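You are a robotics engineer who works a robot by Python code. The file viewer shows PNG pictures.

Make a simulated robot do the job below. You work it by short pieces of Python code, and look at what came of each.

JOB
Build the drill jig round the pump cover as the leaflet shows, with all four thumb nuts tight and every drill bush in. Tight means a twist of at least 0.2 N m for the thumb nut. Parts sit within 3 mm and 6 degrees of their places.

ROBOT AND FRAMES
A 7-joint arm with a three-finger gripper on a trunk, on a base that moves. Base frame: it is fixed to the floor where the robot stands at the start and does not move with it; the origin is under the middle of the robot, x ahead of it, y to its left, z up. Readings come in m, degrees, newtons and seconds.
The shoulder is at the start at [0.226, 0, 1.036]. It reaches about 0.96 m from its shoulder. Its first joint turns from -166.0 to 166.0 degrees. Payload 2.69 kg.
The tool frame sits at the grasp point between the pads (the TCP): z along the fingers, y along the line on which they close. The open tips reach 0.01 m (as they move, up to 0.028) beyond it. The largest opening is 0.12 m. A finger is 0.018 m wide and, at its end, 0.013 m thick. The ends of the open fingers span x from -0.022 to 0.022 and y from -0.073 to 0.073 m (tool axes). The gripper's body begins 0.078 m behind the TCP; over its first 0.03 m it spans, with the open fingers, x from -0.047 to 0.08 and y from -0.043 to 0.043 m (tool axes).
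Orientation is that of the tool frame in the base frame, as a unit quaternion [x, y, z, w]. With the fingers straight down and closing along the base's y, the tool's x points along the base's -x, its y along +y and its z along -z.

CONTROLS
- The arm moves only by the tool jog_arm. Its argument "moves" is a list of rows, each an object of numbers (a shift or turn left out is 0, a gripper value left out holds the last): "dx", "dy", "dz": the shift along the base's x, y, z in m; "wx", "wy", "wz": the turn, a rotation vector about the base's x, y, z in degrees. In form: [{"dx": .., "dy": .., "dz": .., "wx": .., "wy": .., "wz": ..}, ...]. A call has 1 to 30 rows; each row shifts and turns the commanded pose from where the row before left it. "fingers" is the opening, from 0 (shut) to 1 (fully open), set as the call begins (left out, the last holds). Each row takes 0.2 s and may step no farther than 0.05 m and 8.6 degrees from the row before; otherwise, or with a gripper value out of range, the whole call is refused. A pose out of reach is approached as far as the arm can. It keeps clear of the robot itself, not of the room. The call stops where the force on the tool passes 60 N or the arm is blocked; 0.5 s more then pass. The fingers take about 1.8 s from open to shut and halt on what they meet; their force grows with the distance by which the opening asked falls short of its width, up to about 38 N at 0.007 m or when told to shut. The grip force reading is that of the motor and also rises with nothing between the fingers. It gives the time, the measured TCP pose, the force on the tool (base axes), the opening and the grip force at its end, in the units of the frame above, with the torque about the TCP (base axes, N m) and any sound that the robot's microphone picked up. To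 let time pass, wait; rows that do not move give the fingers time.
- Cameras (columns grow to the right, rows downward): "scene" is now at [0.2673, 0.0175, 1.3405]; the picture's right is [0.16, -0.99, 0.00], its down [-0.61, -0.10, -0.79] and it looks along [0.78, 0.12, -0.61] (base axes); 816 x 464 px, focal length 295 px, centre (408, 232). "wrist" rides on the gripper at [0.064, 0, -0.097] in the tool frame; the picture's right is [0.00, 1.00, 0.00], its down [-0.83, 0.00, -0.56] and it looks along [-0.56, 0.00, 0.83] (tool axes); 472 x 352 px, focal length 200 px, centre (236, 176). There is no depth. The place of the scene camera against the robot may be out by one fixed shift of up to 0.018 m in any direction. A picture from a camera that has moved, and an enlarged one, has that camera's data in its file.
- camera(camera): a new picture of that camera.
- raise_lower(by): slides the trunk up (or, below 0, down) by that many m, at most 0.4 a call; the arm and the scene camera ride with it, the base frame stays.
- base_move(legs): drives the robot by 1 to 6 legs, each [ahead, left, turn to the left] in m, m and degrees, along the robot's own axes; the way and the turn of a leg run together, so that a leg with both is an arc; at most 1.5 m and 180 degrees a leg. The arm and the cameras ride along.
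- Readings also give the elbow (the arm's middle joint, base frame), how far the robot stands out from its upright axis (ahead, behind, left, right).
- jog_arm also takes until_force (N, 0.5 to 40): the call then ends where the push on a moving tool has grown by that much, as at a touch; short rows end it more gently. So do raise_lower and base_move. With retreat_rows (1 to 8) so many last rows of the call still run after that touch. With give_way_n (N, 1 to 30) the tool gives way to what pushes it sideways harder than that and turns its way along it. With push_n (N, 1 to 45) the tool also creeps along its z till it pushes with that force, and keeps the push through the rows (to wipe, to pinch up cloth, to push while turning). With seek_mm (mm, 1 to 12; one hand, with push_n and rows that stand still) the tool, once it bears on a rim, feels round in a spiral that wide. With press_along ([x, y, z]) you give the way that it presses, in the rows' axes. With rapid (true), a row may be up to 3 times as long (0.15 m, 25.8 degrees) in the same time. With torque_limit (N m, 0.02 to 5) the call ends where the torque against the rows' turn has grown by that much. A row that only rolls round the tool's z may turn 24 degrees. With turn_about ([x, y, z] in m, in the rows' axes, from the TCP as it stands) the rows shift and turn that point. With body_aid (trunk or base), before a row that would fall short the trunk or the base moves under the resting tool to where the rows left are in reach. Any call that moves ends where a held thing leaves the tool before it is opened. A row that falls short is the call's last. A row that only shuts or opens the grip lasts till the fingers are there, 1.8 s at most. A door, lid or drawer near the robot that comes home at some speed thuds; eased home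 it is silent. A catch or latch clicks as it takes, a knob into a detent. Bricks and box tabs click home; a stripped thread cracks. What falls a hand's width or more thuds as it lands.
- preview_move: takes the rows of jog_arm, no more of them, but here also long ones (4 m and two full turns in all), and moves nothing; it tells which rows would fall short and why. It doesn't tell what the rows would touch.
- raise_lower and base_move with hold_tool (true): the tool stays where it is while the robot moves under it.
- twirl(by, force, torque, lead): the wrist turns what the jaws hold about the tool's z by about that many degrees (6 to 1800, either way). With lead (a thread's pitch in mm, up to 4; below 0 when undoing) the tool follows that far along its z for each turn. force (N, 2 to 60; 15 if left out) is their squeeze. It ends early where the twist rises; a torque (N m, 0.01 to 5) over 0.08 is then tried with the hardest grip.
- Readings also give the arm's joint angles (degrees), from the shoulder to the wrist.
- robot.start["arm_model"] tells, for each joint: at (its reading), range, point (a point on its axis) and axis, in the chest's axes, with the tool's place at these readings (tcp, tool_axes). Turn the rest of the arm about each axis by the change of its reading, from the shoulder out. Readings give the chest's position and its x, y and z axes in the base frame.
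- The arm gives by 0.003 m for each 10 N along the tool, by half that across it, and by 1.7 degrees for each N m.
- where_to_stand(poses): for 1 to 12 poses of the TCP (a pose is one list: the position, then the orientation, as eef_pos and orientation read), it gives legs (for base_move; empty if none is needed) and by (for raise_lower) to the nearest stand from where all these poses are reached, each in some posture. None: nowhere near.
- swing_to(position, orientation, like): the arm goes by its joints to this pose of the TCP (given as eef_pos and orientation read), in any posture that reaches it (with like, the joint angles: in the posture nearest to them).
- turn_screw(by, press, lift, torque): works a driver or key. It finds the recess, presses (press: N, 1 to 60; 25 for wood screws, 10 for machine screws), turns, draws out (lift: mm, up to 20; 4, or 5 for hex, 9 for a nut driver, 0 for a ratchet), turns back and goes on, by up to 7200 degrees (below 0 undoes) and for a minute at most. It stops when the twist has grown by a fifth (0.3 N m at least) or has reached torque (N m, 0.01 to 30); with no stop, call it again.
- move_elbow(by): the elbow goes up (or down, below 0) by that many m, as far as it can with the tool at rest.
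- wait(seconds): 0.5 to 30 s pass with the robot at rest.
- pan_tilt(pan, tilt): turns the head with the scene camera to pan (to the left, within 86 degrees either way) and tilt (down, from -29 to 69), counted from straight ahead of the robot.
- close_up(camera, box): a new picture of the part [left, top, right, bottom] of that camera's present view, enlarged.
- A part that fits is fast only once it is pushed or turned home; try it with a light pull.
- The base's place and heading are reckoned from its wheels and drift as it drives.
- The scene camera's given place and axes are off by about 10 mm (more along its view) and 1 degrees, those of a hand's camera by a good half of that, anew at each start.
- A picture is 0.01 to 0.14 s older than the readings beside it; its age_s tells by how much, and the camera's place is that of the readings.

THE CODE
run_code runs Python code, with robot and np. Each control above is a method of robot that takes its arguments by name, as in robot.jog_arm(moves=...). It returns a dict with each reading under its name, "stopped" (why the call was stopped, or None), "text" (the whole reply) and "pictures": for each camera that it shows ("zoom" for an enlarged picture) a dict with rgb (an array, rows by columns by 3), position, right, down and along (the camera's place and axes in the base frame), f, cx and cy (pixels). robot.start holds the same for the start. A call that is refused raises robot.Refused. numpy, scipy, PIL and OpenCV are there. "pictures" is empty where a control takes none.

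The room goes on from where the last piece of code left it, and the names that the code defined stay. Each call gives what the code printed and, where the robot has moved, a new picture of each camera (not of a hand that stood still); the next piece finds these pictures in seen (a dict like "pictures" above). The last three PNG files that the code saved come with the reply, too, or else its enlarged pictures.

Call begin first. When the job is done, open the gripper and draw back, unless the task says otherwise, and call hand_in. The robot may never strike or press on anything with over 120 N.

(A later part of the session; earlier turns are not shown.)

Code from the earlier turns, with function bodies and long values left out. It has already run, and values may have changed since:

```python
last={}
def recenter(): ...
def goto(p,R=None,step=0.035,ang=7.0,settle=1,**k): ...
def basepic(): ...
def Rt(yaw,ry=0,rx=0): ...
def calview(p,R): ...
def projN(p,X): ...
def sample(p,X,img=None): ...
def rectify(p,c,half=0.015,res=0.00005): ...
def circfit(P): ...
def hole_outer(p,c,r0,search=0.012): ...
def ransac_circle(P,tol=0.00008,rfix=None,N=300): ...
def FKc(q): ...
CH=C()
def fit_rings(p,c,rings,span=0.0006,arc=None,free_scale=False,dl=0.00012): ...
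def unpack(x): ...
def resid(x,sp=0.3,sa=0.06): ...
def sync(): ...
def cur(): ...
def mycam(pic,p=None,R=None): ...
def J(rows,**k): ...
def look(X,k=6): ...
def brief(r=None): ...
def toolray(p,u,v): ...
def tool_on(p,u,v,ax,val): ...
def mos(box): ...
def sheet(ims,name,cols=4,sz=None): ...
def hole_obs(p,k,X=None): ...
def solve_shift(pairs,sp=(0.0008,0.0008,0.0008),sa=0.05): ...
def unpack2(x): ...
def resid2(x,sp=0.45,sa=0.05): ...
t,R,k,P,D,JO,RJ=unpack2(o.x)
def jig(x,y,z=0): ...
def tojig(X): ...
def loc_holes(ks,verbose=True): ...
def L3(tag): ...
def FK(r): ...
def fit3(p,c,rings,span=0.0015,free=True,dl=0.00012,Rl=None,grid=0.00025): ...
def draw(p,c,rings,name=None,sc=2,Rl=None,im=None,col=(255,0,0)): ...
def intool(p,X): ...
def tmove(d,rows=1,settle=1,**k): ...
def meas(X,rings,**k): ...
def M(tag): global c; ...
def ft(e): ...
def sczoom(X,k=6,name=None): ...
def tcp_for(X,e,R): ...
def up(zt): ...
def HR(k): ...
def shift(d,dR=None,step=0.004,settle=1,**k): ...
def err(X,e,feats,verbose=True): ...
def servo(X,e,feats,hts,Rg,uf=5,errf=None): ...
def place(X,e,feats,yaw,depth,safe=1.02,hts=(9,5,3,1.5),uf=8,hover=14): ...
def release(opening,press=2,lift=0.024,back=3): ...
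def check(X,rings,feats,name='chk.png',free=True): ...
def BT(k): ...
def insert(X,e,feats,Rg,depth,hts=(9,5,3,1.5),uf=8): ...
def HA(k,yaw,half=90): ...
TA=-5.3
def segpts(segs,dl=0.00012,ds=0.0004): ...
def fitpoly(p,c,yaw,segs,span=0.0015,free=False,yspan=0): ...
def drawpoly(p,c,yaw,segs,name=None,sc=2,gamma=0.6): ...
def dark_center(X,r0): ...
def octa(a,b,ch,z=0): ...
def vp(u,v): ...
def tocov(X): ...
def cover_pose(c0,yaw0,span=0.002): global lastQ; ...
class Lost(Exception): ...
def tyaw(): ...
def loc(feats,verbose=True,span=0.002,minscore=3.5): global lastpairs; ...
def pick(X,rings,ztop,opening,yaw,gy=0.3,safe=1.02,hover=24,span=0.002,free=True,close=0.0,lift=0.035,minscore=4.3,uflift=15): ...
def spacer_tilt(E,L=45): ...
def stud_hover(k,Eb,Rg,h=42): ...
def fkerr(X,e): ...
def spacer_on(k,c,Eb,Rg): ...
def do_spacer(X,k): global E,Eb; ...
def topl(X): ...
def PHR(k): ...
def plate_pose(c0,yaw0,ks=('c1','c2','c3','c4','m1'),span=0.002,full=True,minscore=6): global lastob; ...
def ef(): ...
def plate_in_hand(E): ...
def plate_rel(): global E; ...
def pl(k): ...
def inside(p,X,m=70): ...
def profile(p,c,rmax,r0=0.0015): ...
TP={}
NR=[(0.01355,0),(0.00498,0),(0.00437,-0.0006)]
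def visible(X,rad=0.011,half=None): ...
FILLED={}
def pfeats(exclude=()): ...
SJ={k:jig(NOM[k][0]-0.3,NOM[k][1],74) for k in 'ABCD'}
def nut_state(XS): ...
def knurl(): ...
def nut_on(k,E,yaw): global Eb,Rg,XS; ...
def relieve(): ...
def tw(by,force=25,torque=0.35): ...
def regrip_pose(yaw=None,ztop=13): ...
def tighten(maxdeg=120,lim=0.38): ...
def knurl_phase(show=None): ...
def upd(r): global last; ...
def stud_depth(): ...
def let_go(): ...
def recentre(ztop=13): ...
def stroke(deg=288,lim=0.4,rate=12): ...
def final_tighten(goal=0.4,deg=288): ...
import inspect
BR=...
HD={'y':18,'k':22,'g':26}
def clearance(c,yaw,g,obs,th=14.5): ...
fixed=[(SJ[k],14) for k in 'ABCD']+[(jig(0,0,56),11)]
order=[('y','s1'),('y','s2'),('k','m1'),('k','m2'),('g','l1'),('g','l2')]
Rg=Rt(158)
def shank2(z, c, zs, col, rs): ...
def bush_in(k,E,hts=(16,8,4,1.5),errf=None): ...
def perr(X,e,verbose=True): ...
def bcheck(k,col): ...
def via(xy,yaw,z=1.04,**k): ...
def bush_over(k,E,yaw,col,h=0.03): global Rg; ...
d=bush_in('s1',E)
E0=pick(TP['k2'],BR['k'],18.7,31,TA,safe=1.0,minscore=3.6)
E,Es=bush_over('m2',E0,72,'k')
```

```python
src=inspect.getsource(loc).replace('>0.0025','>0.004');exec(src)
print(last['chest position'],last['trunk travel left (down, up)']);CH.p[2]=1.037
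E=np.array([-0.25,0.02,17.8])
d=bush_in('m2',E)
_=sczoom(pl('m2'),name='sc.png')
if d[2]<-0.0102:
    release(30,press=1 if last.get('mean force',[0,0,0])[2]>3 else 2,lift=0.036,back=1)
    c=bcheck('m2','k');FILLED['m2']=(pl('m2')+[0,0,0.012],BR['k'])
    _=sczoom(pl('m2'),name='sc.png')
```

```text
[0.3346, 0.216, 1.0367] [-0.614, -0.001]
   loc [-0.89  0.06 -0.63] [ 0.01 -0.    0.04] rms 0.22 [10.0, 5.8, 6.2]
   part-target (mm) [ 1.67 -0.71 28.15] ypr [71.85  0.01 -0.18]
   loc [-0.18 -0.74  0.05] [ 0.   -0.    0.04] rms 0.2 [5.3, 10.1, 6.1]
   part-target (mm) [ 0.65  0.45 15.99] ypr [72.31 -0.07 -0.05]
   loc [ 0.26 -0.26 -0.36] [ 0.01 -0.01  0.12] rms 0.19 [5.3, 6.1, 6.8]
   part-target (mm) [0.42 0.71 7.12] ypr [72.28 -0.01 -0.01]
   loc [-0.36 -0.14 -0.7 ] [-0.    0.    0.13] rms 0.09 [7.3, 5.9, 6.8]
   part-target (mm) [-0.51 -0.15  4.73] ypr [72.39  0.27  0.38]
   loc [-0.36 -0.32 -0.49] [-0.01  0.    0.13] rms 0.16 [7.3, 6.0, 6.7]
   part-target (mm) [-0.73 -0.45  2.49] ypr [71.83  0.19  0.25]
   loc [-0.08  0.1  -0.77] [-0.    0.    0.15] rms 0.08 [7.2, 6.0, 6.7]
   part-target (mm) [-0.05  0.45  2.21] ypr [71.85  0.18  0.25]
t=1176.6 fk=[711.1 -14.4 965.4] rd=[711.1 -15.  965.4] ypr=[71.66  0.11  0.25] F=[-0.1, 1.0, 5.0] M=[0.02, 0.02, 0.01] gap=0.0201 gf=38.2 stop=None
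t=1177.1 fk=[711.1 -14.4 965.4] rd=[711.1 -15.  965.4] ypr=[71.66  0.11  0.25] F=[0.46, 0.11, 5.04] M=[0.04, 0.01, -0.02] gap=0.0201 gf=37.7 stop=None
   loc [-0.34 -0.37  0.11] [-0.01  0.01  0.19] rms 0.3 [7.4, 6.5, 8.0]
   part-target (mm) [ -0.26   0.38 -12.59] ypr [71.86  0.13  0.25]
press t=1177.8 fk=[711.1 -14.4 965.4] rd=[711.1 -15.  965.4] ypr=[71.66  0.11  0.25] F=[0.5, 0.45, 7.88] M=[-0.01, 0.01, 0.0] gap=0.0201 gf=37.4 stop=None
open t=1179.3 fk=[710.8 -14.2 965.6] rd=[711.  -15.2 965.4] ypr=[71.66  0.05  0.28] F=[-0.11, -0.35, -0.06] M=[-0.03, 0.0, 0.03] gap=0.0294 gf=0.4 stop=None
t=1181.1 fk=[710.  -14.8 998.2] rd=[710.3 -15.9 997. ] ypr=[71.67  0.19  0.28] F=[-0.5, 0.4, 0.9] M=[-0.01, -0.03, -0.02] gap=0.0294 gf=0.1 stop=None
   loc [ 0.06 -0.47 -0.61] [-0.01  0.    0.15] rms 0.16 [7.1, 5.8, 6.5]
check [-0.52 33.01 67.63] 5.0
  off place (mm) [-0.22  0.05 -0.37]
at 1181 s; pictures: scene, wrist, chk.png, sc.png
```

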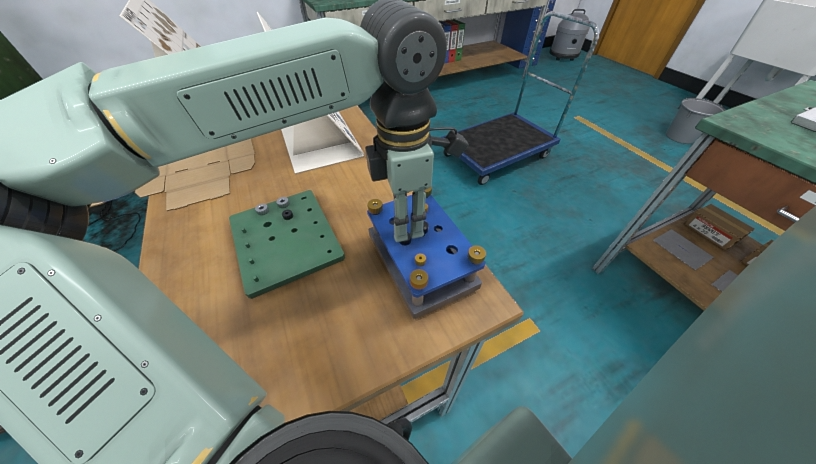

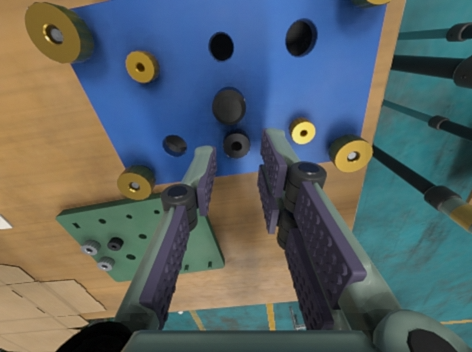

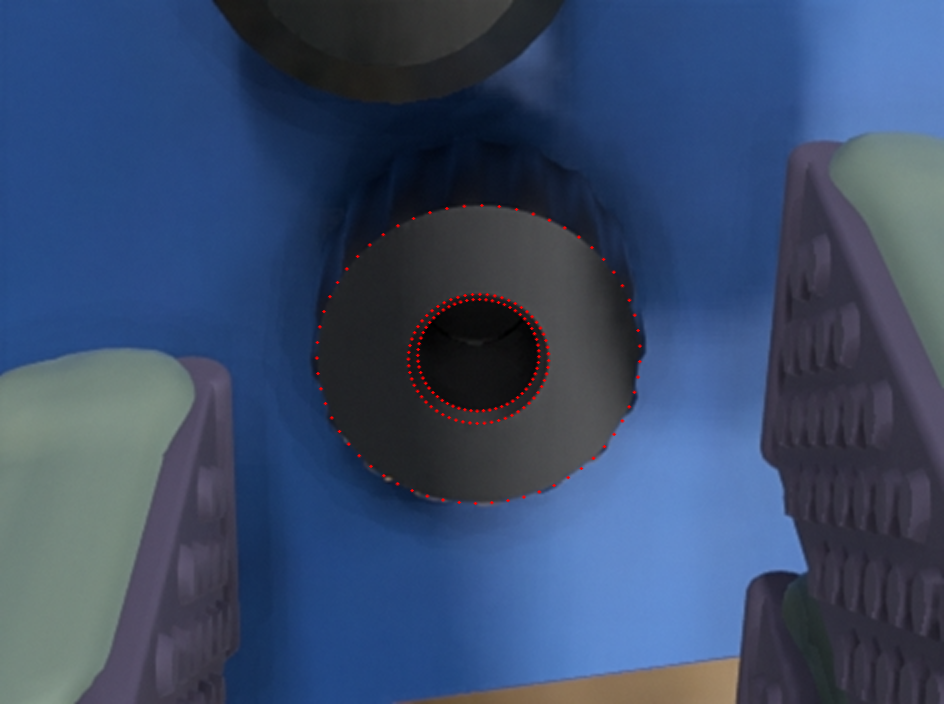

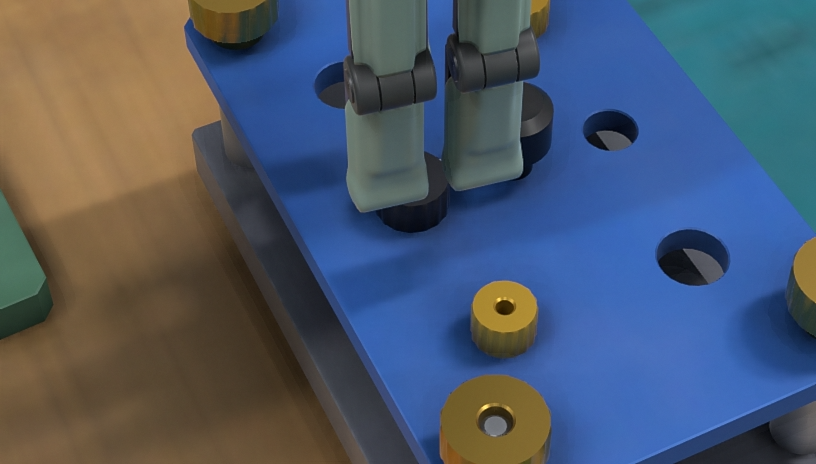

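```python
NT={}
p,R=loc([f for f in pfeats() if np.linalg.norm((f[0]-pl('m2'))[:2])>0.005])
for k in 'BCD':
    X=np.r_[SJ[k][:2],JO[2]+0.077];z=look(X)
    if z is None: continue
    z=mycam(z,p,R);c,s=fit3(z,X,NR,span=0.002,free=False);print(k,np.round(tojig(c),2),round(s,1));NT[k]=c
via(TP['k1'][:2],TA,fingers=31/120)
E0=pick(TP['k1'],BR['k'],18.7,31,TA,safe=1.0,minscore=3.6)
E,Es=bush_over('m1',E0,96,'k')
_=sczoom(ft(E)-[0,0,0.02],name='sc.png')
```

```text
loc [ 0.06 -0.47 -0.62] [-0.01  0.    0.15] rms 0.15 [7.2, 5.9, 6.5]
B [-87.9   51.22  77.  ] 7.5
C [ 88.06 -52.24  77.  ] 7.0
D [87.82 51.54 77.  ] 5.7
   pick err [ 1.    1.02 28.12] score 3.8 X [962.2 126.1 879.1]
   pick err [-1.68 -0.85 14.5 ] score 4.3 X [962.1 125.9 878.6]
   pick err [-0.3   0.27  6.69] score 4.4 X [961.7 126.2 878.3]
   pick err [-0.11  0.28  0.37] score 4.8 X [961.9 125.4 879.2]
closed t=1192.2 fk=[960.7 126.4 896.9] rd=[961.5 126.  896.3] ypr=[-5.2   0.28  0.07] F=[0.02, 0.12, -0.11] M=[0.02, 0.01, 0.02] gap=0.0203 gf=37.7 stop=None
t=1193.4 fk=[961.1 125.8 909.2] rd=[963.1 127.4 906.8] ypr=[-5.24  0.22 -0.02] F=[-0.5, -0.4, 0.0] M=[0.02, -0.04, -0.01] gap=0.0203 gf=37.8 stop=None
t=1194.5 fk=[960.5 126.7 931.8] rd=[961.8 126.5 930. ] ypr=[-5.17  0.28  0.01] F=[0.6, -0.2, -0.1] M=[-0.02, 0.04, 0.01] gap=0.0203 gf=37.9 stop=None
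in hand [-1.0731  0.0547 18.2596] 4.180794715881348
t=1200.4 fk=[ 701.7  -81.3 1009. ] rd=[ 703.1  -80.4 1008.6] ypr=[96.14  0.03  0.07] F=[0.11, -0.2, -1.56] M=[-0.03, 0.0, 0.0] gap=0.0203 gf=38.0 stop=None [-14.7, 112.1, 70.8, 114.1, 61.8, 97.1, -20.6] [0.7608, 0.2705, 1.1845]
[array([ 52., -30.,  68.])]
   loc [-0.2   0.12 -0.  ] [0. 0. 0.] rms 0.0 [5.7]
   part-target (mm) [ 0.07  0.06 30.51] ypr [96.14  0.03  0.07]
in hand [-0.7446  0.0184 17.6749] 6.4243950843811035
shank end [-0.6319 -0.0067 40.675 ] 7.1
at 1200 s; pictures: scene, wrist, inhand.png, sc.png
```

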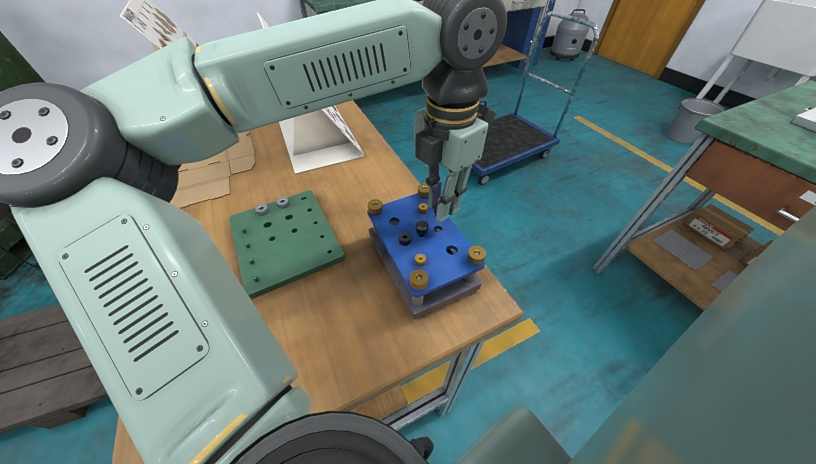

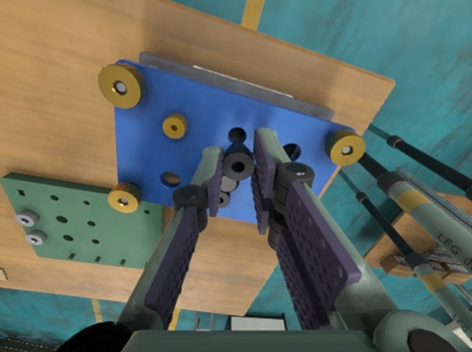

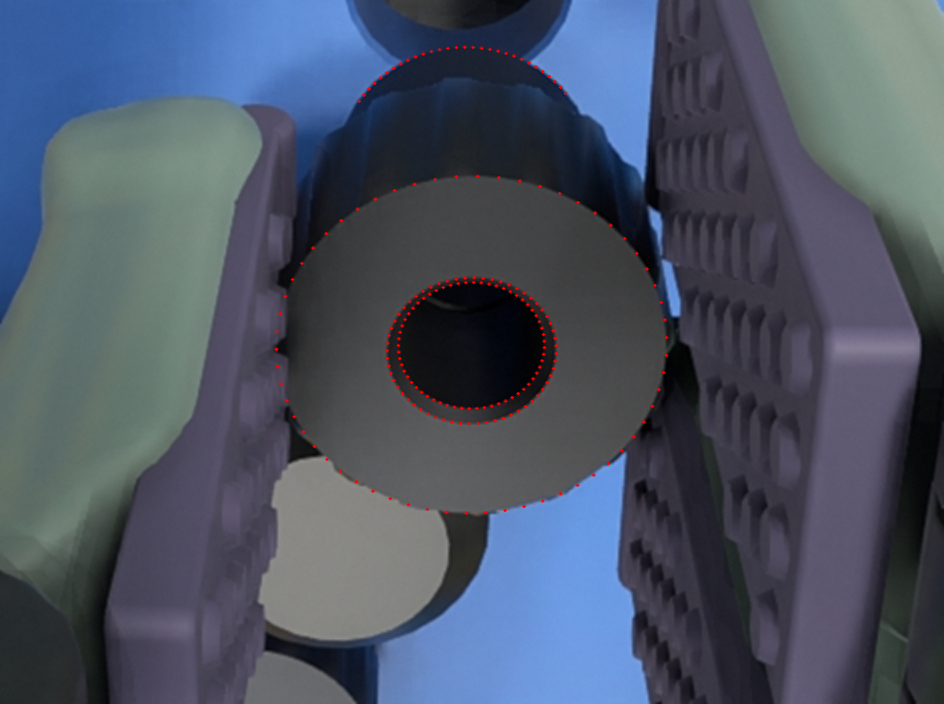

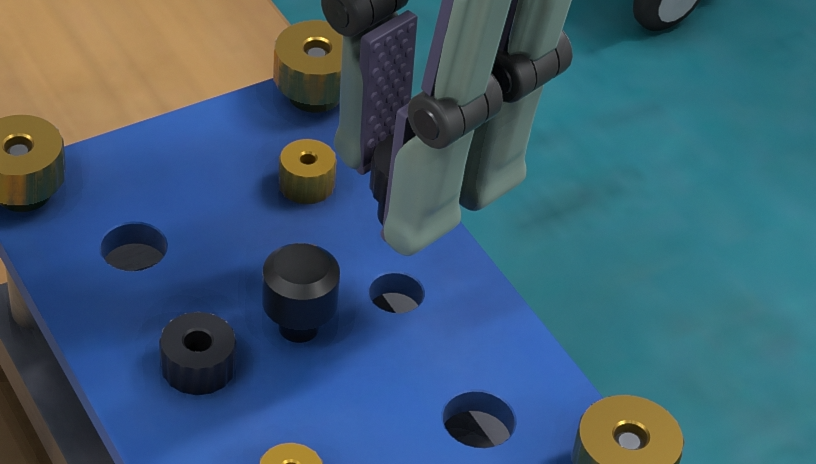

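```python
a=tyaw()+180
m1r=[(r_,dz,(a-125,a+125)) for r_,dz in PHR('m1')]
p,R=loc([(pl('m1'),m1r),FILLED['s1'],(pl('l2'),PHR('l2'))])
NF={}
for k in 'AC':
    X=np.r_[SJ[k][:2],JO[2]+0.077];z=mycam(look(X),p,R);c,s=fit3(z,X,NR,span=0.002,free=False);print(k,np.round(tojig(c),2),round(s,1));NF[k]=(c,NR)
F1=[NF['A'],NF['C'],FILLED['s1']]
E=np.array([-0.75,0.02,17.8])
d=bush_in('m1',E,errf=lambda:err(pl('m1'),E+[0,0,24],F1))
_=sczoom(pl('m1'),name='sc.png')
if d[2]<-0.0102:
    release(30,press=1 if last.get('mean force',[0,0,0])[2]>3 else 2,lift=0.036,back=1)
    c=check(pl('m1')+[0,0,0.012],BR['k'],F1);print(np.round((c-pl('m1')-[0,0,0.012])*1000,2));FILLED['m1']=(pl('m1')+[0,0,0.012],BR['k'])
    _=sczoom(pl('m1'),name='sc.png')
```

```text
loc [-0.21  0.03 -0.02] [-0.01 -0.01  0.03] rms 0.34 [7.2, 5.9, 4.9]
A [-87.7  -52.47  77.  ] 6.6
C [ 88.1  -52.43  77.  ] 6.8
   loc [-0.22  0.03 -0.  ] [ 0.01 -0.02  0.03] rms 0.17 [6.6, 6.7, 6.0]
   part-target (mm) [ 0.13 -0.34 30.97] ypr [96.17  0.03  0.06]
   loc [-0.01  0.17  0.16] [ 0.01 -0.02  0.  ] rms 0.24 [6.5, 6.7, 6.2]
   part-target (mm) [ 0.89  0.57 16.22] ypr [96.16 -0.04  0.13]
   loc [-0.56 -0.33  0.24] [ 0.   -0.   -0.01] rms 0.08 [6.2, 6.9, 6.6]
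   part-target (mm) [ 0.41 -0.43  7.57] ypr [95.63 -0.07  0.02]
   loc [-0.15  0.24  0.26] [ 0.01 -0.02  0.03] rms 0.15 [6.4, 6.8, 6.3]
   part-target (mm) [ 0.53 -0.16  3.81] ypr [96.07 -0.05  0.06]
   loc [-0.1  -0.28  0.06] [ 0.   -0.01  0.02] rms 0.07 [6.5, 7.0, 6.6]
   part-target (mm) [-0.04  0.24  1.08] ypr [96.09 -0.1  -0.01]
t=1208.0 fk=[700.9 -80.7 965.5] rd=[702.5 -80.4 965.7] ypr=[96.04 -0.08  0.01] F=[0.4, -0.1, -0.9] M=[-0.04, -0.03, 0.0] gap=0.0203 gf=37.7 stop=stopped in row 16: the force on the tool changed by as much as was asked; the commanded pose now lies on the row's line, as far along as the tool got
t=1208.5 fk=[700.9 -80.7 965.5] rd=[702.5 -80.4 965.7] ypr=[96.04 -0.08  0.01] F=[0.59, 0.37, 0.48] M=[0.0, -0.05, 0.04] gap=0.0203 gf=37.5 stop=None
   loc [ 0.24 -0.06  0.43] [ 0.   -0.03  0.05] rms 0.08 [6.4, 6.5, 6.8]
   part-target (mm) [ -0.17   0.26 -12.12] ypr [96.09 -0.08 -0.01]
press t=1209.4 fk=[701.1 -80.1 965.6] rd=[702.4 -80.3 965.7] ypr=[96.13  0.07 -0.1 ] F=[1.73, -0.6, 2.88] M=[-0.07, -0.04, -0.01] gap=0.0203 gf=37.5 stop=None
open t=1212.2 fk=[701.1 -80.3 967.3] rd=[702.1 -80.7 967.4] ypr=[96.05 -0.04  0.05] F=[0.0, -0.22, 0.18] M=[0.02, 0.01, 0.0] gap=0.0295 gf=0.1 stop=None
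t=1214.2 fk=[ 700.4  -81.2 1001.2] rd=[ 701.2  -80.7 1000.6] ypr=[96.01 -0.01  0.01] F=[0.3, -0.8, -0.7] M=[0.05, 0.03, 0.0] gap=0.0295 gf=0.1 stop=None
   loc [ 0.25  0.06 -0.04] [ 0.01 -0.03  0.08] rms 0.15 [6.4, 6.8, 6.2]
check [ -0.54 -32.62  67.64] 6.1
[-0.18  0.42 -0.36]
at 1214 s; pictures: scene, wrist, chk.png, sc.png
```

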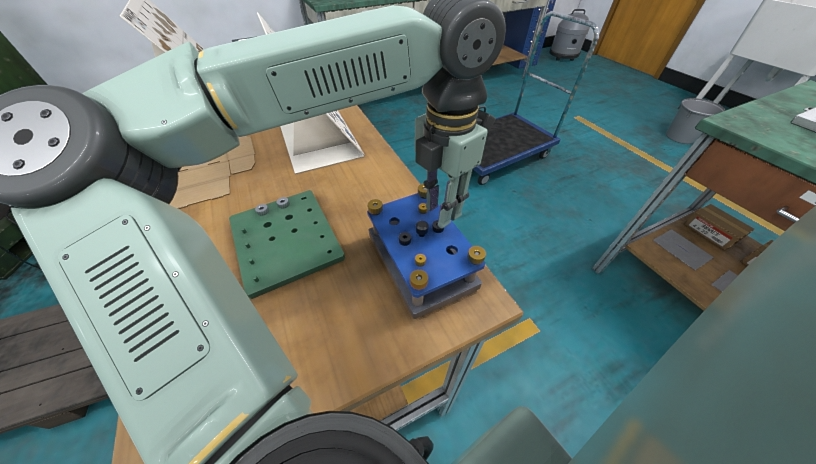

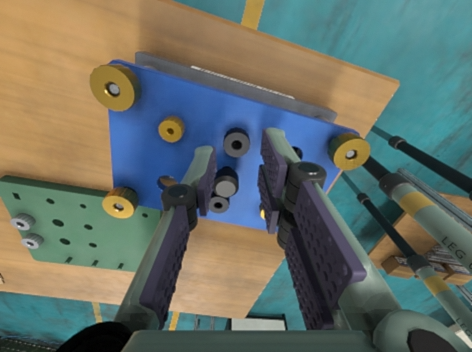

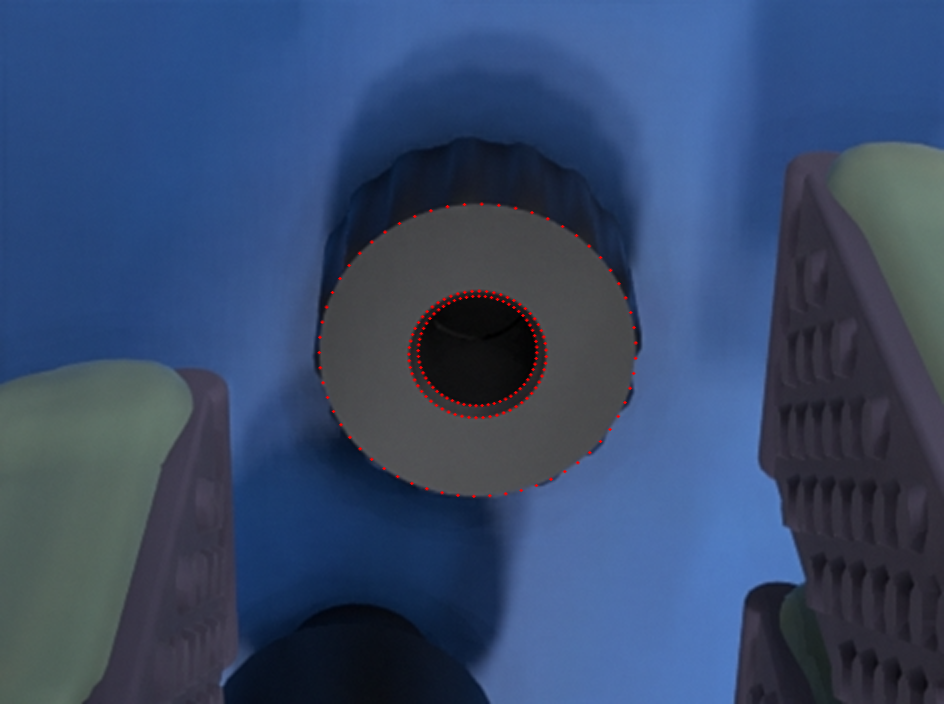

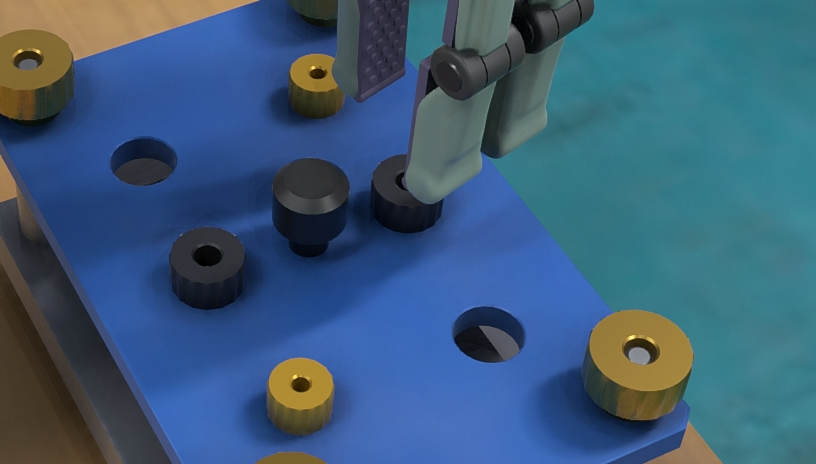

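```python
obs=fixed+[(pl(k),HD[c_]/2) for c_,k in order[:4]]
for k,ys in(('l1',(-4,0,4,8,196,200)),('l2',(16,20,24,176,180,184,188))):
    print(k,[(y,round(min(clearance(pl(k),y,g,obs) for g in(24,30,36)),1)) for y in ys])
via(TP['g1'][:2],TA+90,fingers=37/120)
E0=pick(TP['g1'],BR['g'],18.7,37,TA+90,safe=1.0,minscore=4.0)
E,Es=bush_over('l1',E0,2,'g')
_=sczoom(ft(E)-[0,0,0.02],name='sc.png')
```

```text
l1 [(-4, np.float64(14.6)), (0, np.float64(15.8)), (4, np.float64(16.9)), (8, np.float64(15.6)), (196, np.float64(6.1)), (200, np.float64(7.5))]
l2 [(16, np.float64(6.1)), (20, np.float64(7.5)), (24, np.float64(9.0)), (176, np.float64(14.6)), (180, np.float64(15.8)), (184, np.float64(16.9)), (188, np.float64(15.6))]
   pick err [ 0.26 -0.68 24.93] score 10.2 X [1006.3  121.1  877.1]
   pick err [-0.65  0.65 13.92] score 10.1 X [1006.1  121.2  877.8]
   pick err [-0.08 -1.18  7.75] score 10.3 X [1006.   120.6  876.9]
   pick err [-0.55 -0.    0.75] score 10.1 X [1005.4  120.4  876.9]
closed t=1224.0 fk=[1005.3  119.7  897.1] rd=[1006.6  121.4  897.9] ypr=[84.66 -0.    0.02] F=[0.13, -0.08, 0.38] M=[-0.03, 0.04, 0.02] gap=0.0241 gf=37.1 stop=None
t=1225.2 fk=[1005.3  119.8  908.3] rd=[1006.6  120.4  908.2] ypr=[84.67  0.06  0.  ] F=[0.5, 0.5, -1.3] M=[-0.03, 0.01, -0.02] gap=0.0241 gf=38.1 stop=None
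t=1226.2 fk=[1004.8  119.8  930.8] rd=[1005.1  119.4  931. ] ypr=[84.74  0.03  0.02] F=[-0.2, -0.3, -0.5] M=[-0.01, -0.02, 0.01] gap=0.0241 gf=38.0 stop=None
in hand [-0.8774  0.008  19.544 ] 8.804909706115723
t=1231.5 fk=[ 651.7  -68.5 1009.7] rd=[ 653.3  -68.8 1010.8] ypr=[ 2.05 -0.24 -0.11] F=[-0.23, -0.06, -0.92] M=[-0.02, 0.02, 0.02] gap=0.0241 gf=37.9 stop=None [-12.9, 108.1, 65.0, 121.5, 61.4, 100.4, 63.2] [0.7686, 0.2669, 1.1637]
[]
Traceback (most recent call last):
  File "code132", line 6, in <module>
    E,Es=bush_over('l1',E0,2,'g')
         ~~~~~~~~~^^^^^^^^^^^^^^^
  File "code126", line 17, in bush_over
    d,_=perr(pl(k),Eb)
        ~~~~^^^^^^^^^^
  File "code124", line 16, in perr
    return err(X,e,F,verbose)
  File "code39", line 20, in err
    p,R=loc(feats,verbose);d=p+R.apply(np.array(e)*1e-3)-X
        ~~~^^^^^^^^^^^^^^^
Lost: no feature []
at 1231 s; pictures: scene, wrist, inhand.png
```

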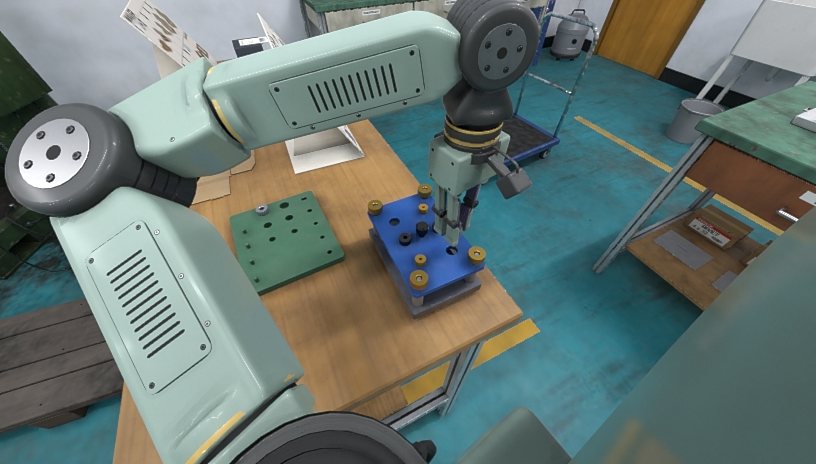

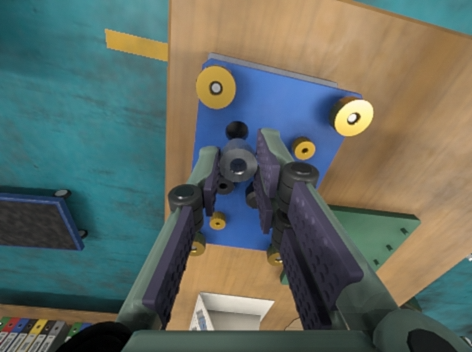

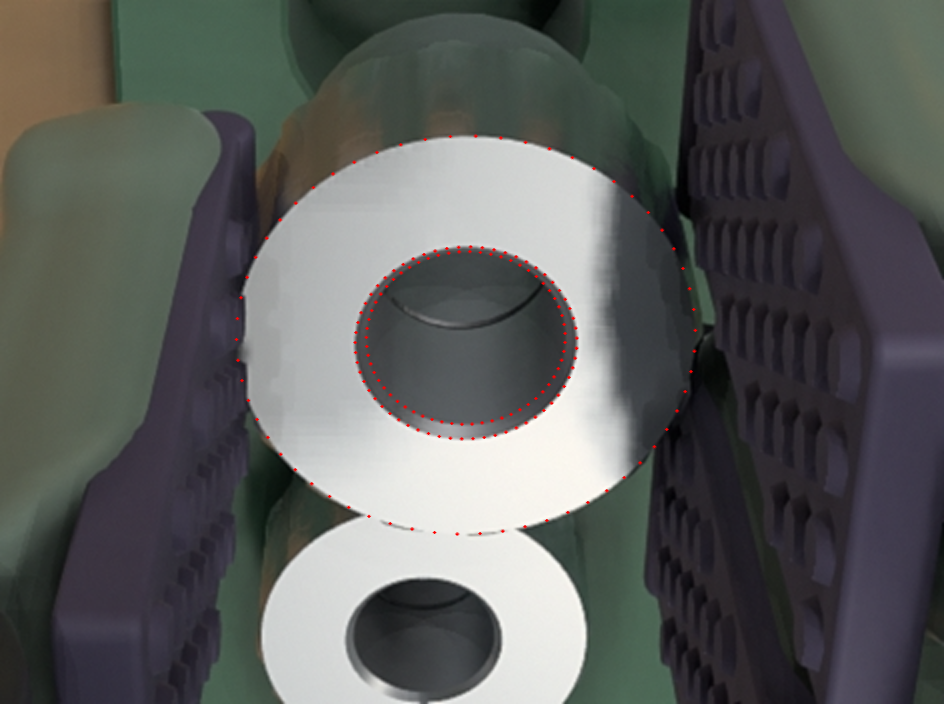

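```python
def local_marks(k,nuts,extra,NP):
    a=tyaw()+180;hr=[(r_,dz,(a-110,a+110)) for r_,dz in PHR(k)]
    F0=[(NP[n],NR) for n in nuts]+extra
    p,R=loc([(pl(k),hr)]+F0)
    z=mycam(look(pl(k)),p,R);c,s=fit3(z,pl(k),hr,span=0.0015,free=False);print('hole off',np.round((c-pl(k))*1000,2),round(s,1));draw(z,c,hr,'hole.png')
    if s<3.5 or np.linalg.norm(c-pl(k))>0.001: raise Lost('hole?')
    F=[]
    for X,rg in F0:
        z=mycam(look(X),p,R);c2,s=fit3(z,X,rg,span=0.0015,free=False);print('  mark',np.round(tojig(c2),2),round(s,1));F.append((c2,rg))
    return F,c
def inhand(E,col):
    z,c,e2,s=meas(ft(E),BR[col]);print('in hand',e2,s)
    hh=z['position']-c;a=np.degrees(np.arctan2(hh[1],hh[0]));rg=[(HD[col]*5e-4-0.0033,0,(a-55,a+55))]
    cb,sb=fit3(z,c-[0,0,0.023],rg,span=0.0012,free=False,grid=0.0002);print('shank end',intool(z,cb),round(sb,1))
    im=draw(z,c,BR[col]);draw(z,cb,rg,im=im,name='inhand.png');return e2
NP={'A':NF['A'][0],'C':NF['C'][0],'B':jig(-87.9,51.4,77),'D':jig(88.0,51.55,77)}
F1,XH=local_marks('l1','AB',[],NP)
e2=inhand(E0,'g')
```

```text
loc [-0.21 -0.73  1.11] [-0.01  0.02  0.05] rms 0.66 [5.2, 6.7, 9.3]
hole off [-0.    0.14  0.  ] 5.4
  mark [-87.84 -52.48  77.  ] 7.5
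  mark [-87.89  51.38  77.  ] 10.1
in hand [-0.7246 -0.0014 19.1387] 5.577099800109863
shank end [-0.4669 -0.078  42.138 ] 6.2
at 1231 s; pictures: hole.png, inhand.png
```

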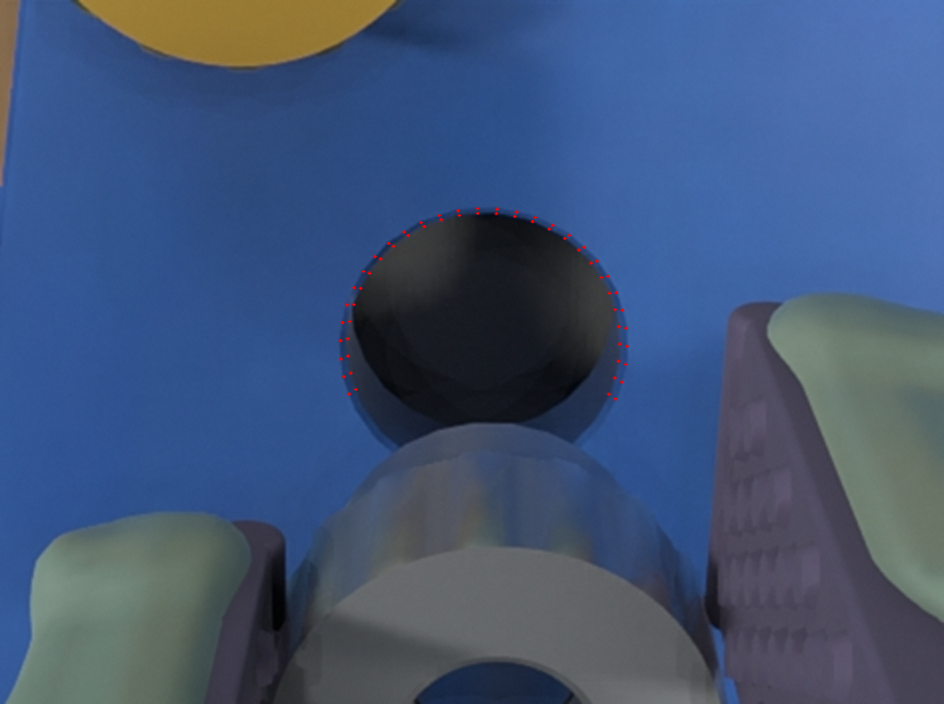

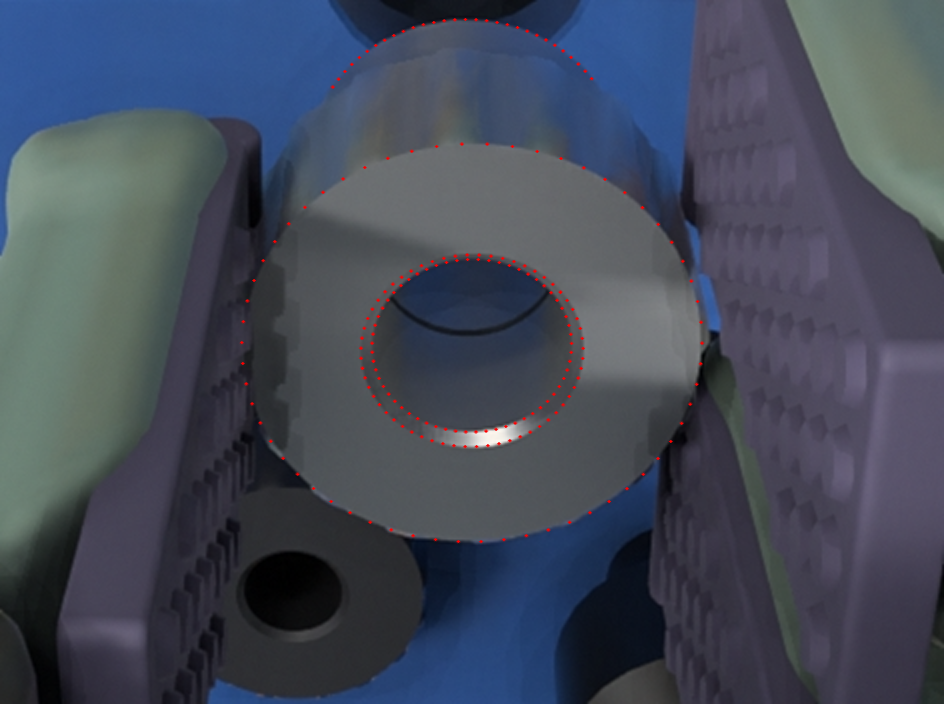

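```python
E=np.array([-0.7,-0.03,19.3])
d=bush_in('l1',E,errf=lambda:err(XH,E+[0,0,24],F1))
_=sczoom(pl('l1'),name='sc.png')
if d[2]<-0.0102:
    release(35,press=1 if last.get('mean force',[0,0,0])[2]>3 else 2,lift=0.036,back=1)
    c=check(pl('l1')+[0,0,0.012],BR['g'],F1);print(np.round((c-pl('l1')-[0,0,0.012])*1000,2));FILLED['l1']=(pl('l1')+[0,0,0.012],BR['g'])
    _=sczoom(pl('l1'),name='sc.png')
```

```text
loc [-0.25 -0.74  1.1 ] [-0.    0.    0.03] rms 0.08 [6.7, 9.5]
   part-target (mm) [ 2.13  0.13 31.24] ypr [ 2.09 -0.24 -0.11]
   loc [-0.17 -0.43  1.32] [ 0.  0. -0.] rms 0.03 [6.3, 8.5]
   part-target (mm) [ 0.35  0.4  16.56] ypr [ 2.12 -0.05 -0.11]
   loc [ 0.34 -0.3   1.37] [-0.    0.    0.05] rms 0.09 [6.5, 8.1]
   part-target (mm) [ 0.69 -1.09  8.27] ypr [ 2.08 -0.12 -0.16]
   loc [ 0.46 -0.33  1.4 ] [-0.01  0.    0.05] rms 0.09 [6.2, 7.9]
   part-target (mm) [-0.3  -0.11  5.08] ypr [2.09 0.35 0.15]
   loc [ 0.48 -0.33  1.12] [-0.01  0.    0.1 ] rms 0.12 [6.6, 8.1]
   part-target (mm) [-0.07 -0.21  2.37] ypr [2.09 0.27 0.16]
t=1239.1 fk=[649.3 -69.3 967.5] rd=[650.5 -68.4 967. ] ypr=[2.02 0.25 0.18] F=[0.4, 0.6, -1.5] M=[-0.02, -0.01, 0.01] gap=0.0241 gf=38.1 stop=stopped in row 17: the force on the tool changed by as much as was asked; the commanded pose now lies on the row's line, as far along as the tool got
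t=1239.6 fk=[649.7 -69.8 968.3] rd=[650.2 -69.  968.5] ypr=[2.08 0.26 0.06] F=[-0.03, 0.06, -0.34] M=[-0.04, -0.01, 0.0] gap=0.0241 gf=37.4 stop=None
   loc [0.02 0.15 1.03] [ 0.  0. -0.] rms 0.01 [6.3, 7.8]
   part-target (mm) [ -0.05  -0.18 -10.27] ypr [2.08 0.26 0.06]
press t=1240.5 fk=[648.9 -69.8 966.4] rd=[649.1 -68.8 967.8] ypr=[1.98 0.2  0.33] F=[0.56, 2.59, 0.07] M=[0.06, -0.01, -0.04] gap=0.0241 gf=38.1 stop=None
open t=1242.3 fk=[649.5 -69.8 964.8] rd=[650.2 -69.6 965.2] ypr=[2.08 0.02 0.04] F=[-0.34, 0.34, -0.43] M=[-0.02, -0.01, 0.0] gap=0.0351 gf=0.0 stop=None
t=1244.1 fk=[ 649.2  -70.  1000.5] rd=[ 649.3  -68.4 1001.3] ypr=[ 1.99 -0.   -0.03] F=[-1.4, 0.7, 0.1] M=[-0.01, -0.01, 0.0] gap=0.0351 gf=0.1 stop=None
   loc [0.39 0.12 1.07] [-0.    0.    0.06] rms 0.11 [6.8, 8.9]
check [-52.1  -30.05  67.85] 6.0
[ 0.19 -0.08 -0.15]
at 1244 s; pictures: scene, wrist, chk.png, sc.png
```

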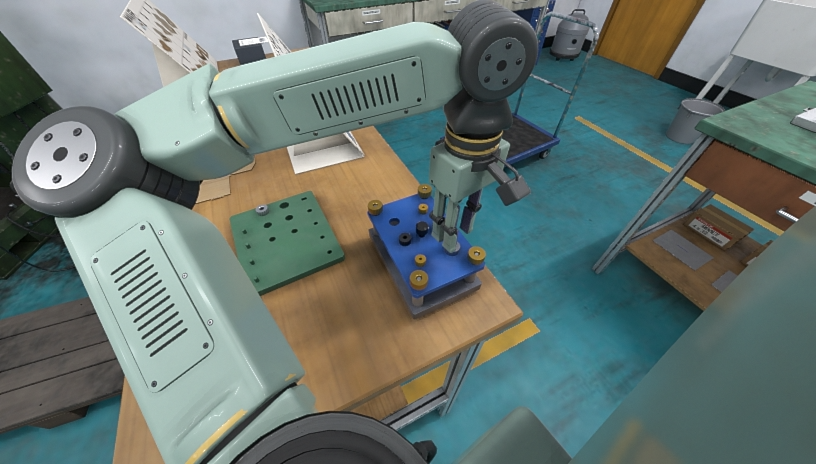

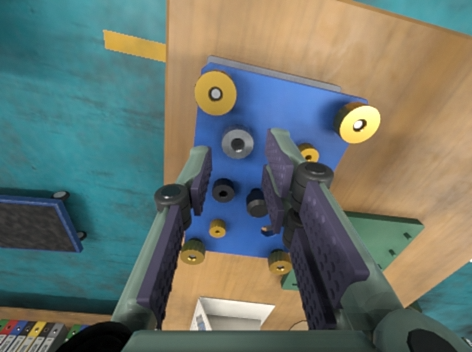

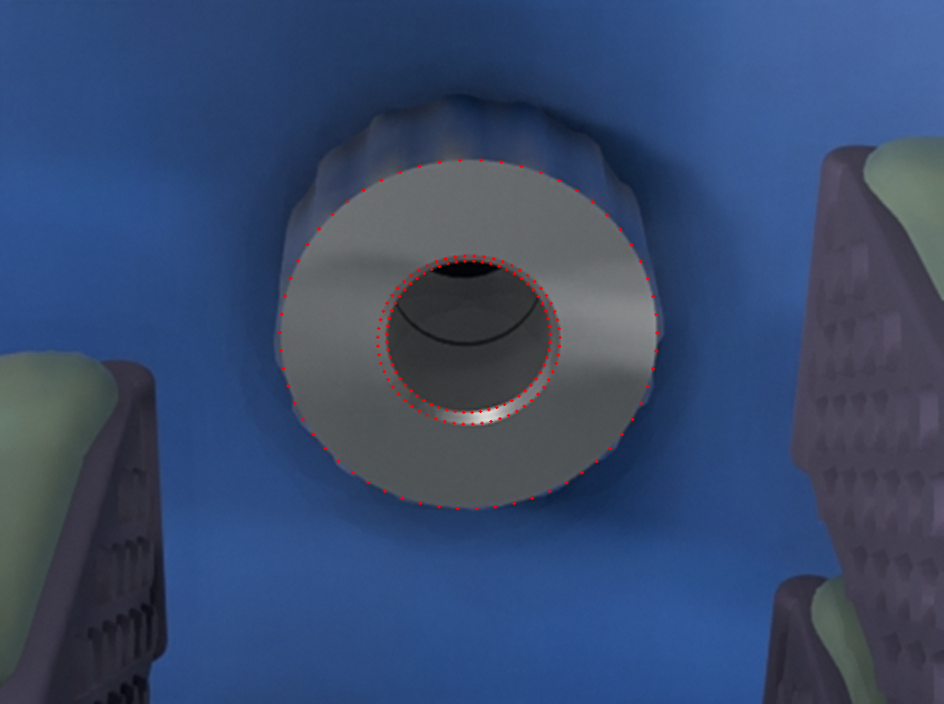

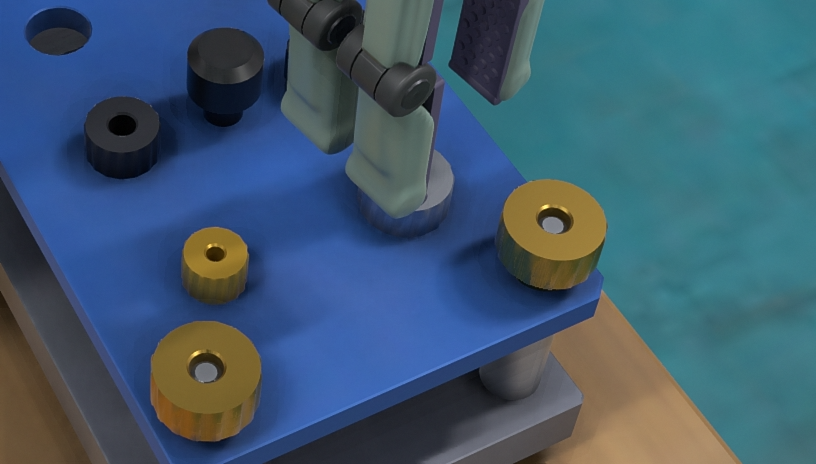

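```python
via(TP['g2'][:2],TA+90,fingers=37/120)
E0=pick(TP['g2']-[0.0004,0.0008,0.001],BR['g'],18.7,37,TA+90,safe=1.0,minscore=4.0)
k='l2';Rg=Rt(182);Eb=E0+[0,0,24]
via(tcp_for(pl(k),Eb,Rg)[:2],182)
goto(tcp_for(pl(k)+[0,0,0.031],Eb,Rg),Rg,settle=2);print(brief(),last['joint angles'],last['elbow'])
F1,XH=local_marks('l2','DC',[],NP)
e2=inhand(E0,'g')
```

```text
pick err [-0.17  0.51 23.54] score 10.9 X [1010.3  167.1  877.2]
   pick err [ 0.92  1.62 14.56] score 10.6 X [1010.1  167.3  877.4]
   pick err [-0.58 -0.09  7.27] score 10.5 X [1010.3  166.9  876.9]
   pick err [-0.09 -0.64 -0.17] score 10.5 X [1010.6  167.2  877.1]
closed t=1254.3 fk=[1010.6  166.   895.8] rd=[1010.5  165.6  896.2] ypr=[84.68  0.35 -0.05] F=[-0.34, 0.39, 0.24] M=[-0.02, 0.02, 0.04] gap=0.0239 gf=37.9 stop=None
t=1255.5 fk=[1010.9  166.1  907.7] rd=[1010.9  167.4  908. ] ypr=[84.59  0.29 -0.07] F=[-1.0, 1.1, 0.0] M=[-0.01, -0.01, -0.01] gap=0.0239 gf=38.0 stop=None
t=1256.6 fk=[1010.6  166.6  930.9] rd=[1010.8  167.   931.5] ypr=[84.64  0.29 -0.04] F=[-0.3, 0.4, -0.5] M=[0.03, -0.01, 0.02] gap=0.0239 gf=37.9 stop=None
in hand [-0.8142 -0.0205 18.6198] 9.14596939086914
t=1261.7 fk=[ 763.6  -26.6 1010.7] rd=[ 763.9  -26.7 1010.6] ypr=[-177.86   -0.19    0.32] F=[0.12, 0.31, -1.39] M=[0.0, -0.02, 0.02] gap=0.0239 gf=37.6 stop=None [-26.0, 113.6, 72.3, 112.4, 61.2, 95.7, -93.3] [0.7434, 0.331, 1.1933]
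   loc [-0.63 -0.2   1.22] [-0.01 -0.02  0.03] rms 0.5 [5.5, 5.6, 10.7]
hole off [-0.09 -0.06  0.  ] 5.6
  mark [88.08 51.53 77.  ] 6.4
  mark [ 88.1  -52.41  77.  ] 11.1
in hand [-0.6543 -0.0406 18.3454] 6.612547874450684
shank end [-0.5212 -0.0893 41.3452] 6.5
at 1262 s; pictures: scene, wrist, hole.png, inhand.png
```

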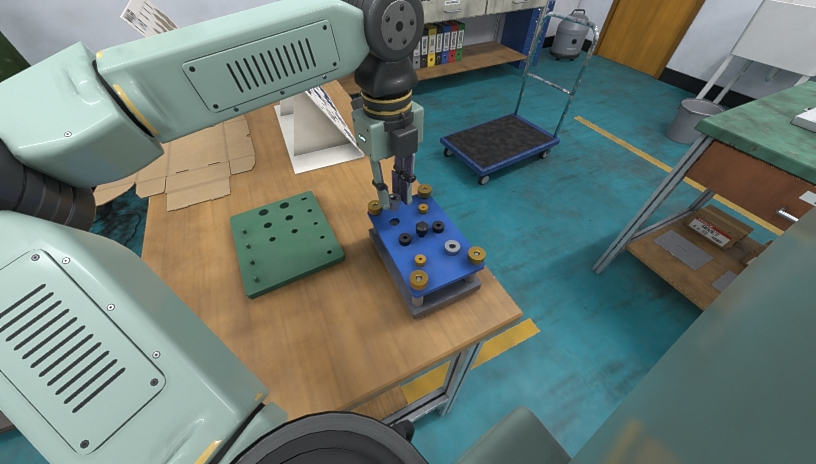

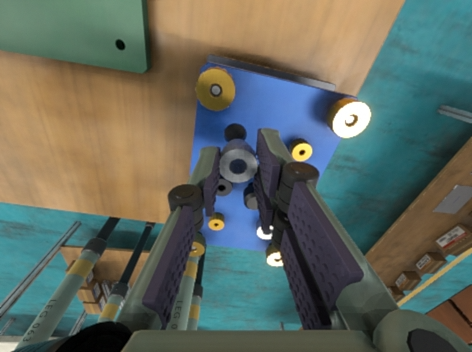

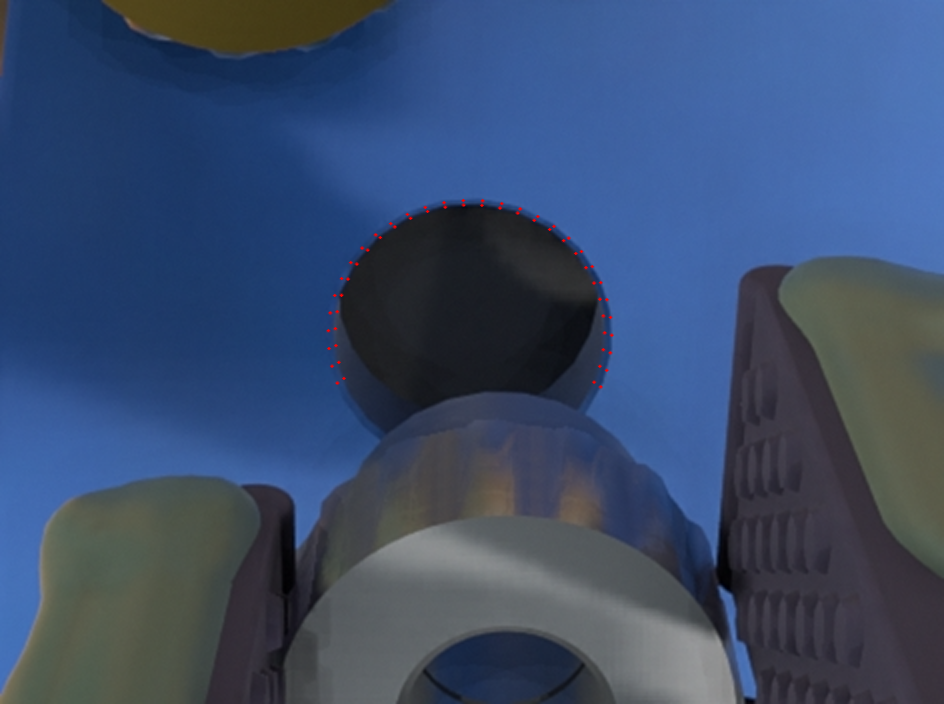

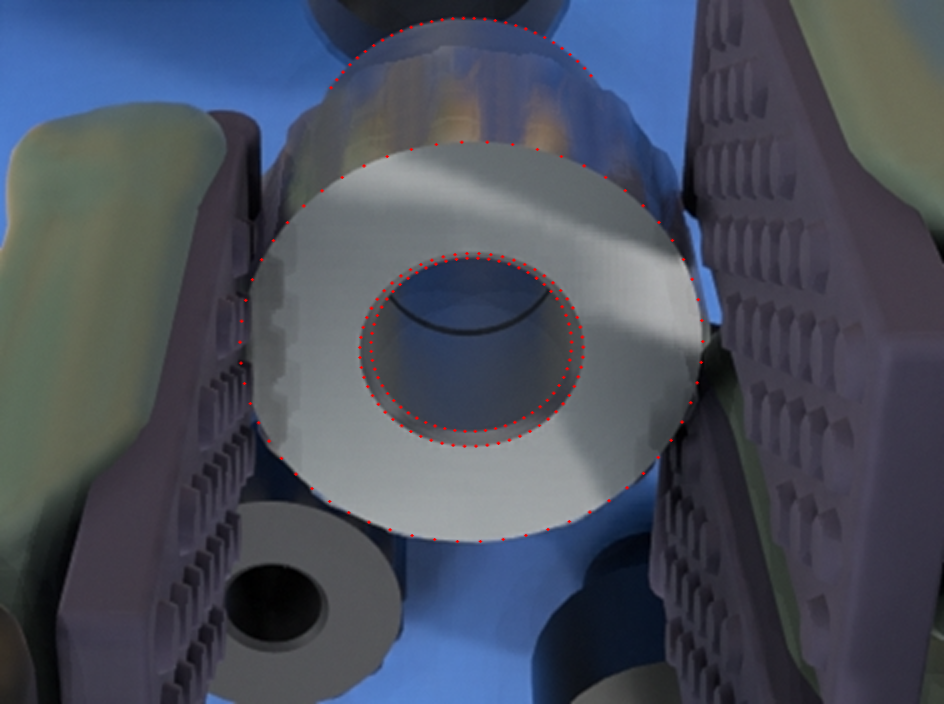

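```python
E=np.array([-0.68,-0.05,18.5])
d=bush_in('l2',E,errf=lambda:err(XH,E+[0,0,24],F1))
_=sczoom(pl('l2'),name='sc.png')
if d[2]<-0.0100:
    release(35,press=1 if last.get('mean force',[0,0,0])[2]>3 else 2,lift=0.036,back=1)
    c=check(pl('l2')+[0,0,0.012],BR['g'],F1);print(np.round((c-pl('l2')-[0,0,0.012])*1000,2));FILLED['l2']=(pl('l2')+[0,0,0.012],BR['g'])
    _=sczoom(pl('l2'),name='sc.png')
```

```text
loc [-0.6  -0.22  1.21] [-0.    0.    0.01] rms 0.04 [6.0, 10.7]
   part-target (mm) [ 0.39 -1.47 33.18] ypr [-177.84   -0.19    0.32]
   loc [-0.14 -0.28  1.67] [ 0.   -0.    0.04] rms 0.08 [5.8, 9.9]
   part-target (mm) [ 0.74  1.08 16.43] ypr [-178.35   -0.02   -0.14]
   loc [-0.21 -0.63  1.43] [-0.01 -0.   -0.02] rms 0.05 [6.2, 9.9]
   part-target (mm) [-0.41  0.5   8.62] ypr [-178.      0.3     0.05]
   loc [-0.38 -0.38  1.2 ] [ 0.   -0.    0.02] rms 0.06 [6.3, 9.7]
   part-target (mm) [0.43 0.09 4.27] ypr [-178.02    0.42    0.05]
   loc [-0.27 -0.61  1.55] [-0.01 -0.   -0.  ] rms 0.02 [5.9, 9.4]
   part-target (mm) [0.5  0.17 1.99] ypr [-178.      0.41   -0.02]
t=1270.1 fk=[763.  -24.4 966. ] rd=[763.6 -24.3 967.6] ypr=[-178.03    0.16   -0.27] F=[-0.2, -0.6, -0.1] M=[-0.01, 0.02, -0.01] gap=0.0239 gf=37.7 stop=stopped in row 17: the force on the tool changed by as much as was asked; the commanded pose now lies on the row's line, as far along as the tool got
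t=1270.7 fk=[763.4 -24.6 967.4] rd=[762.4 -25.4 968.1] ypr=[-178.02    0.13   -0.07] F=[0.43, -0.13, -0.67] M=[-0.09, 0.03, 0.02] gap=0.0239 gf=37.5 stop=None
   loc [-0.88 -0.83  0.87] [-0.01 -0.   -0.02] rms 0.03 [6.1, 10.0]
   part-target (mm) [  0.11   0.21 -10.47] ypr [-178.03    0.13   -0.06]
press t=1271.5 fk=[763.  -24.8 966. ] rd=[763.8 -25.5 966.3] ypr=[-178.03    0.15   -0.17] F=[-0.38, -1.02, 0.01] M=[-0.02, -0.01, -0.01] gap=0.0239 gf=38.5 stop=None
open t=1272.8 fk=[763.1 -24.9 966.8] rd=[764.2 -25.  967.2] ypr=[-178.08    0.1    -0.15] F=[-0.3, -0.47, -0.25] M=[0.0, -0.01, -0.02] gap=0.0353 gf=0.0 stop=None
t=1274.7 fk=[ 762.6  -25.9 1002. ] rd=[ 763.2  -25.6 1002.8] ypr=[-178.04    0.12   -0.12] F=[-0.5, 0.5, 0.3] M=[0.01, 0.01, 0.0] gap=0.0353 gf=0.1 stop=None
   loc [-0.29 -0.19  1.18] [-0. -0.  0.] rms 0.02 [6.1, 10.3]
check [51.53 30.03 67.73] 5.9
[-0.16  0.05 -0.27]
at 1275 s; pictures: scene, wrist, chk.png, sc.png
```

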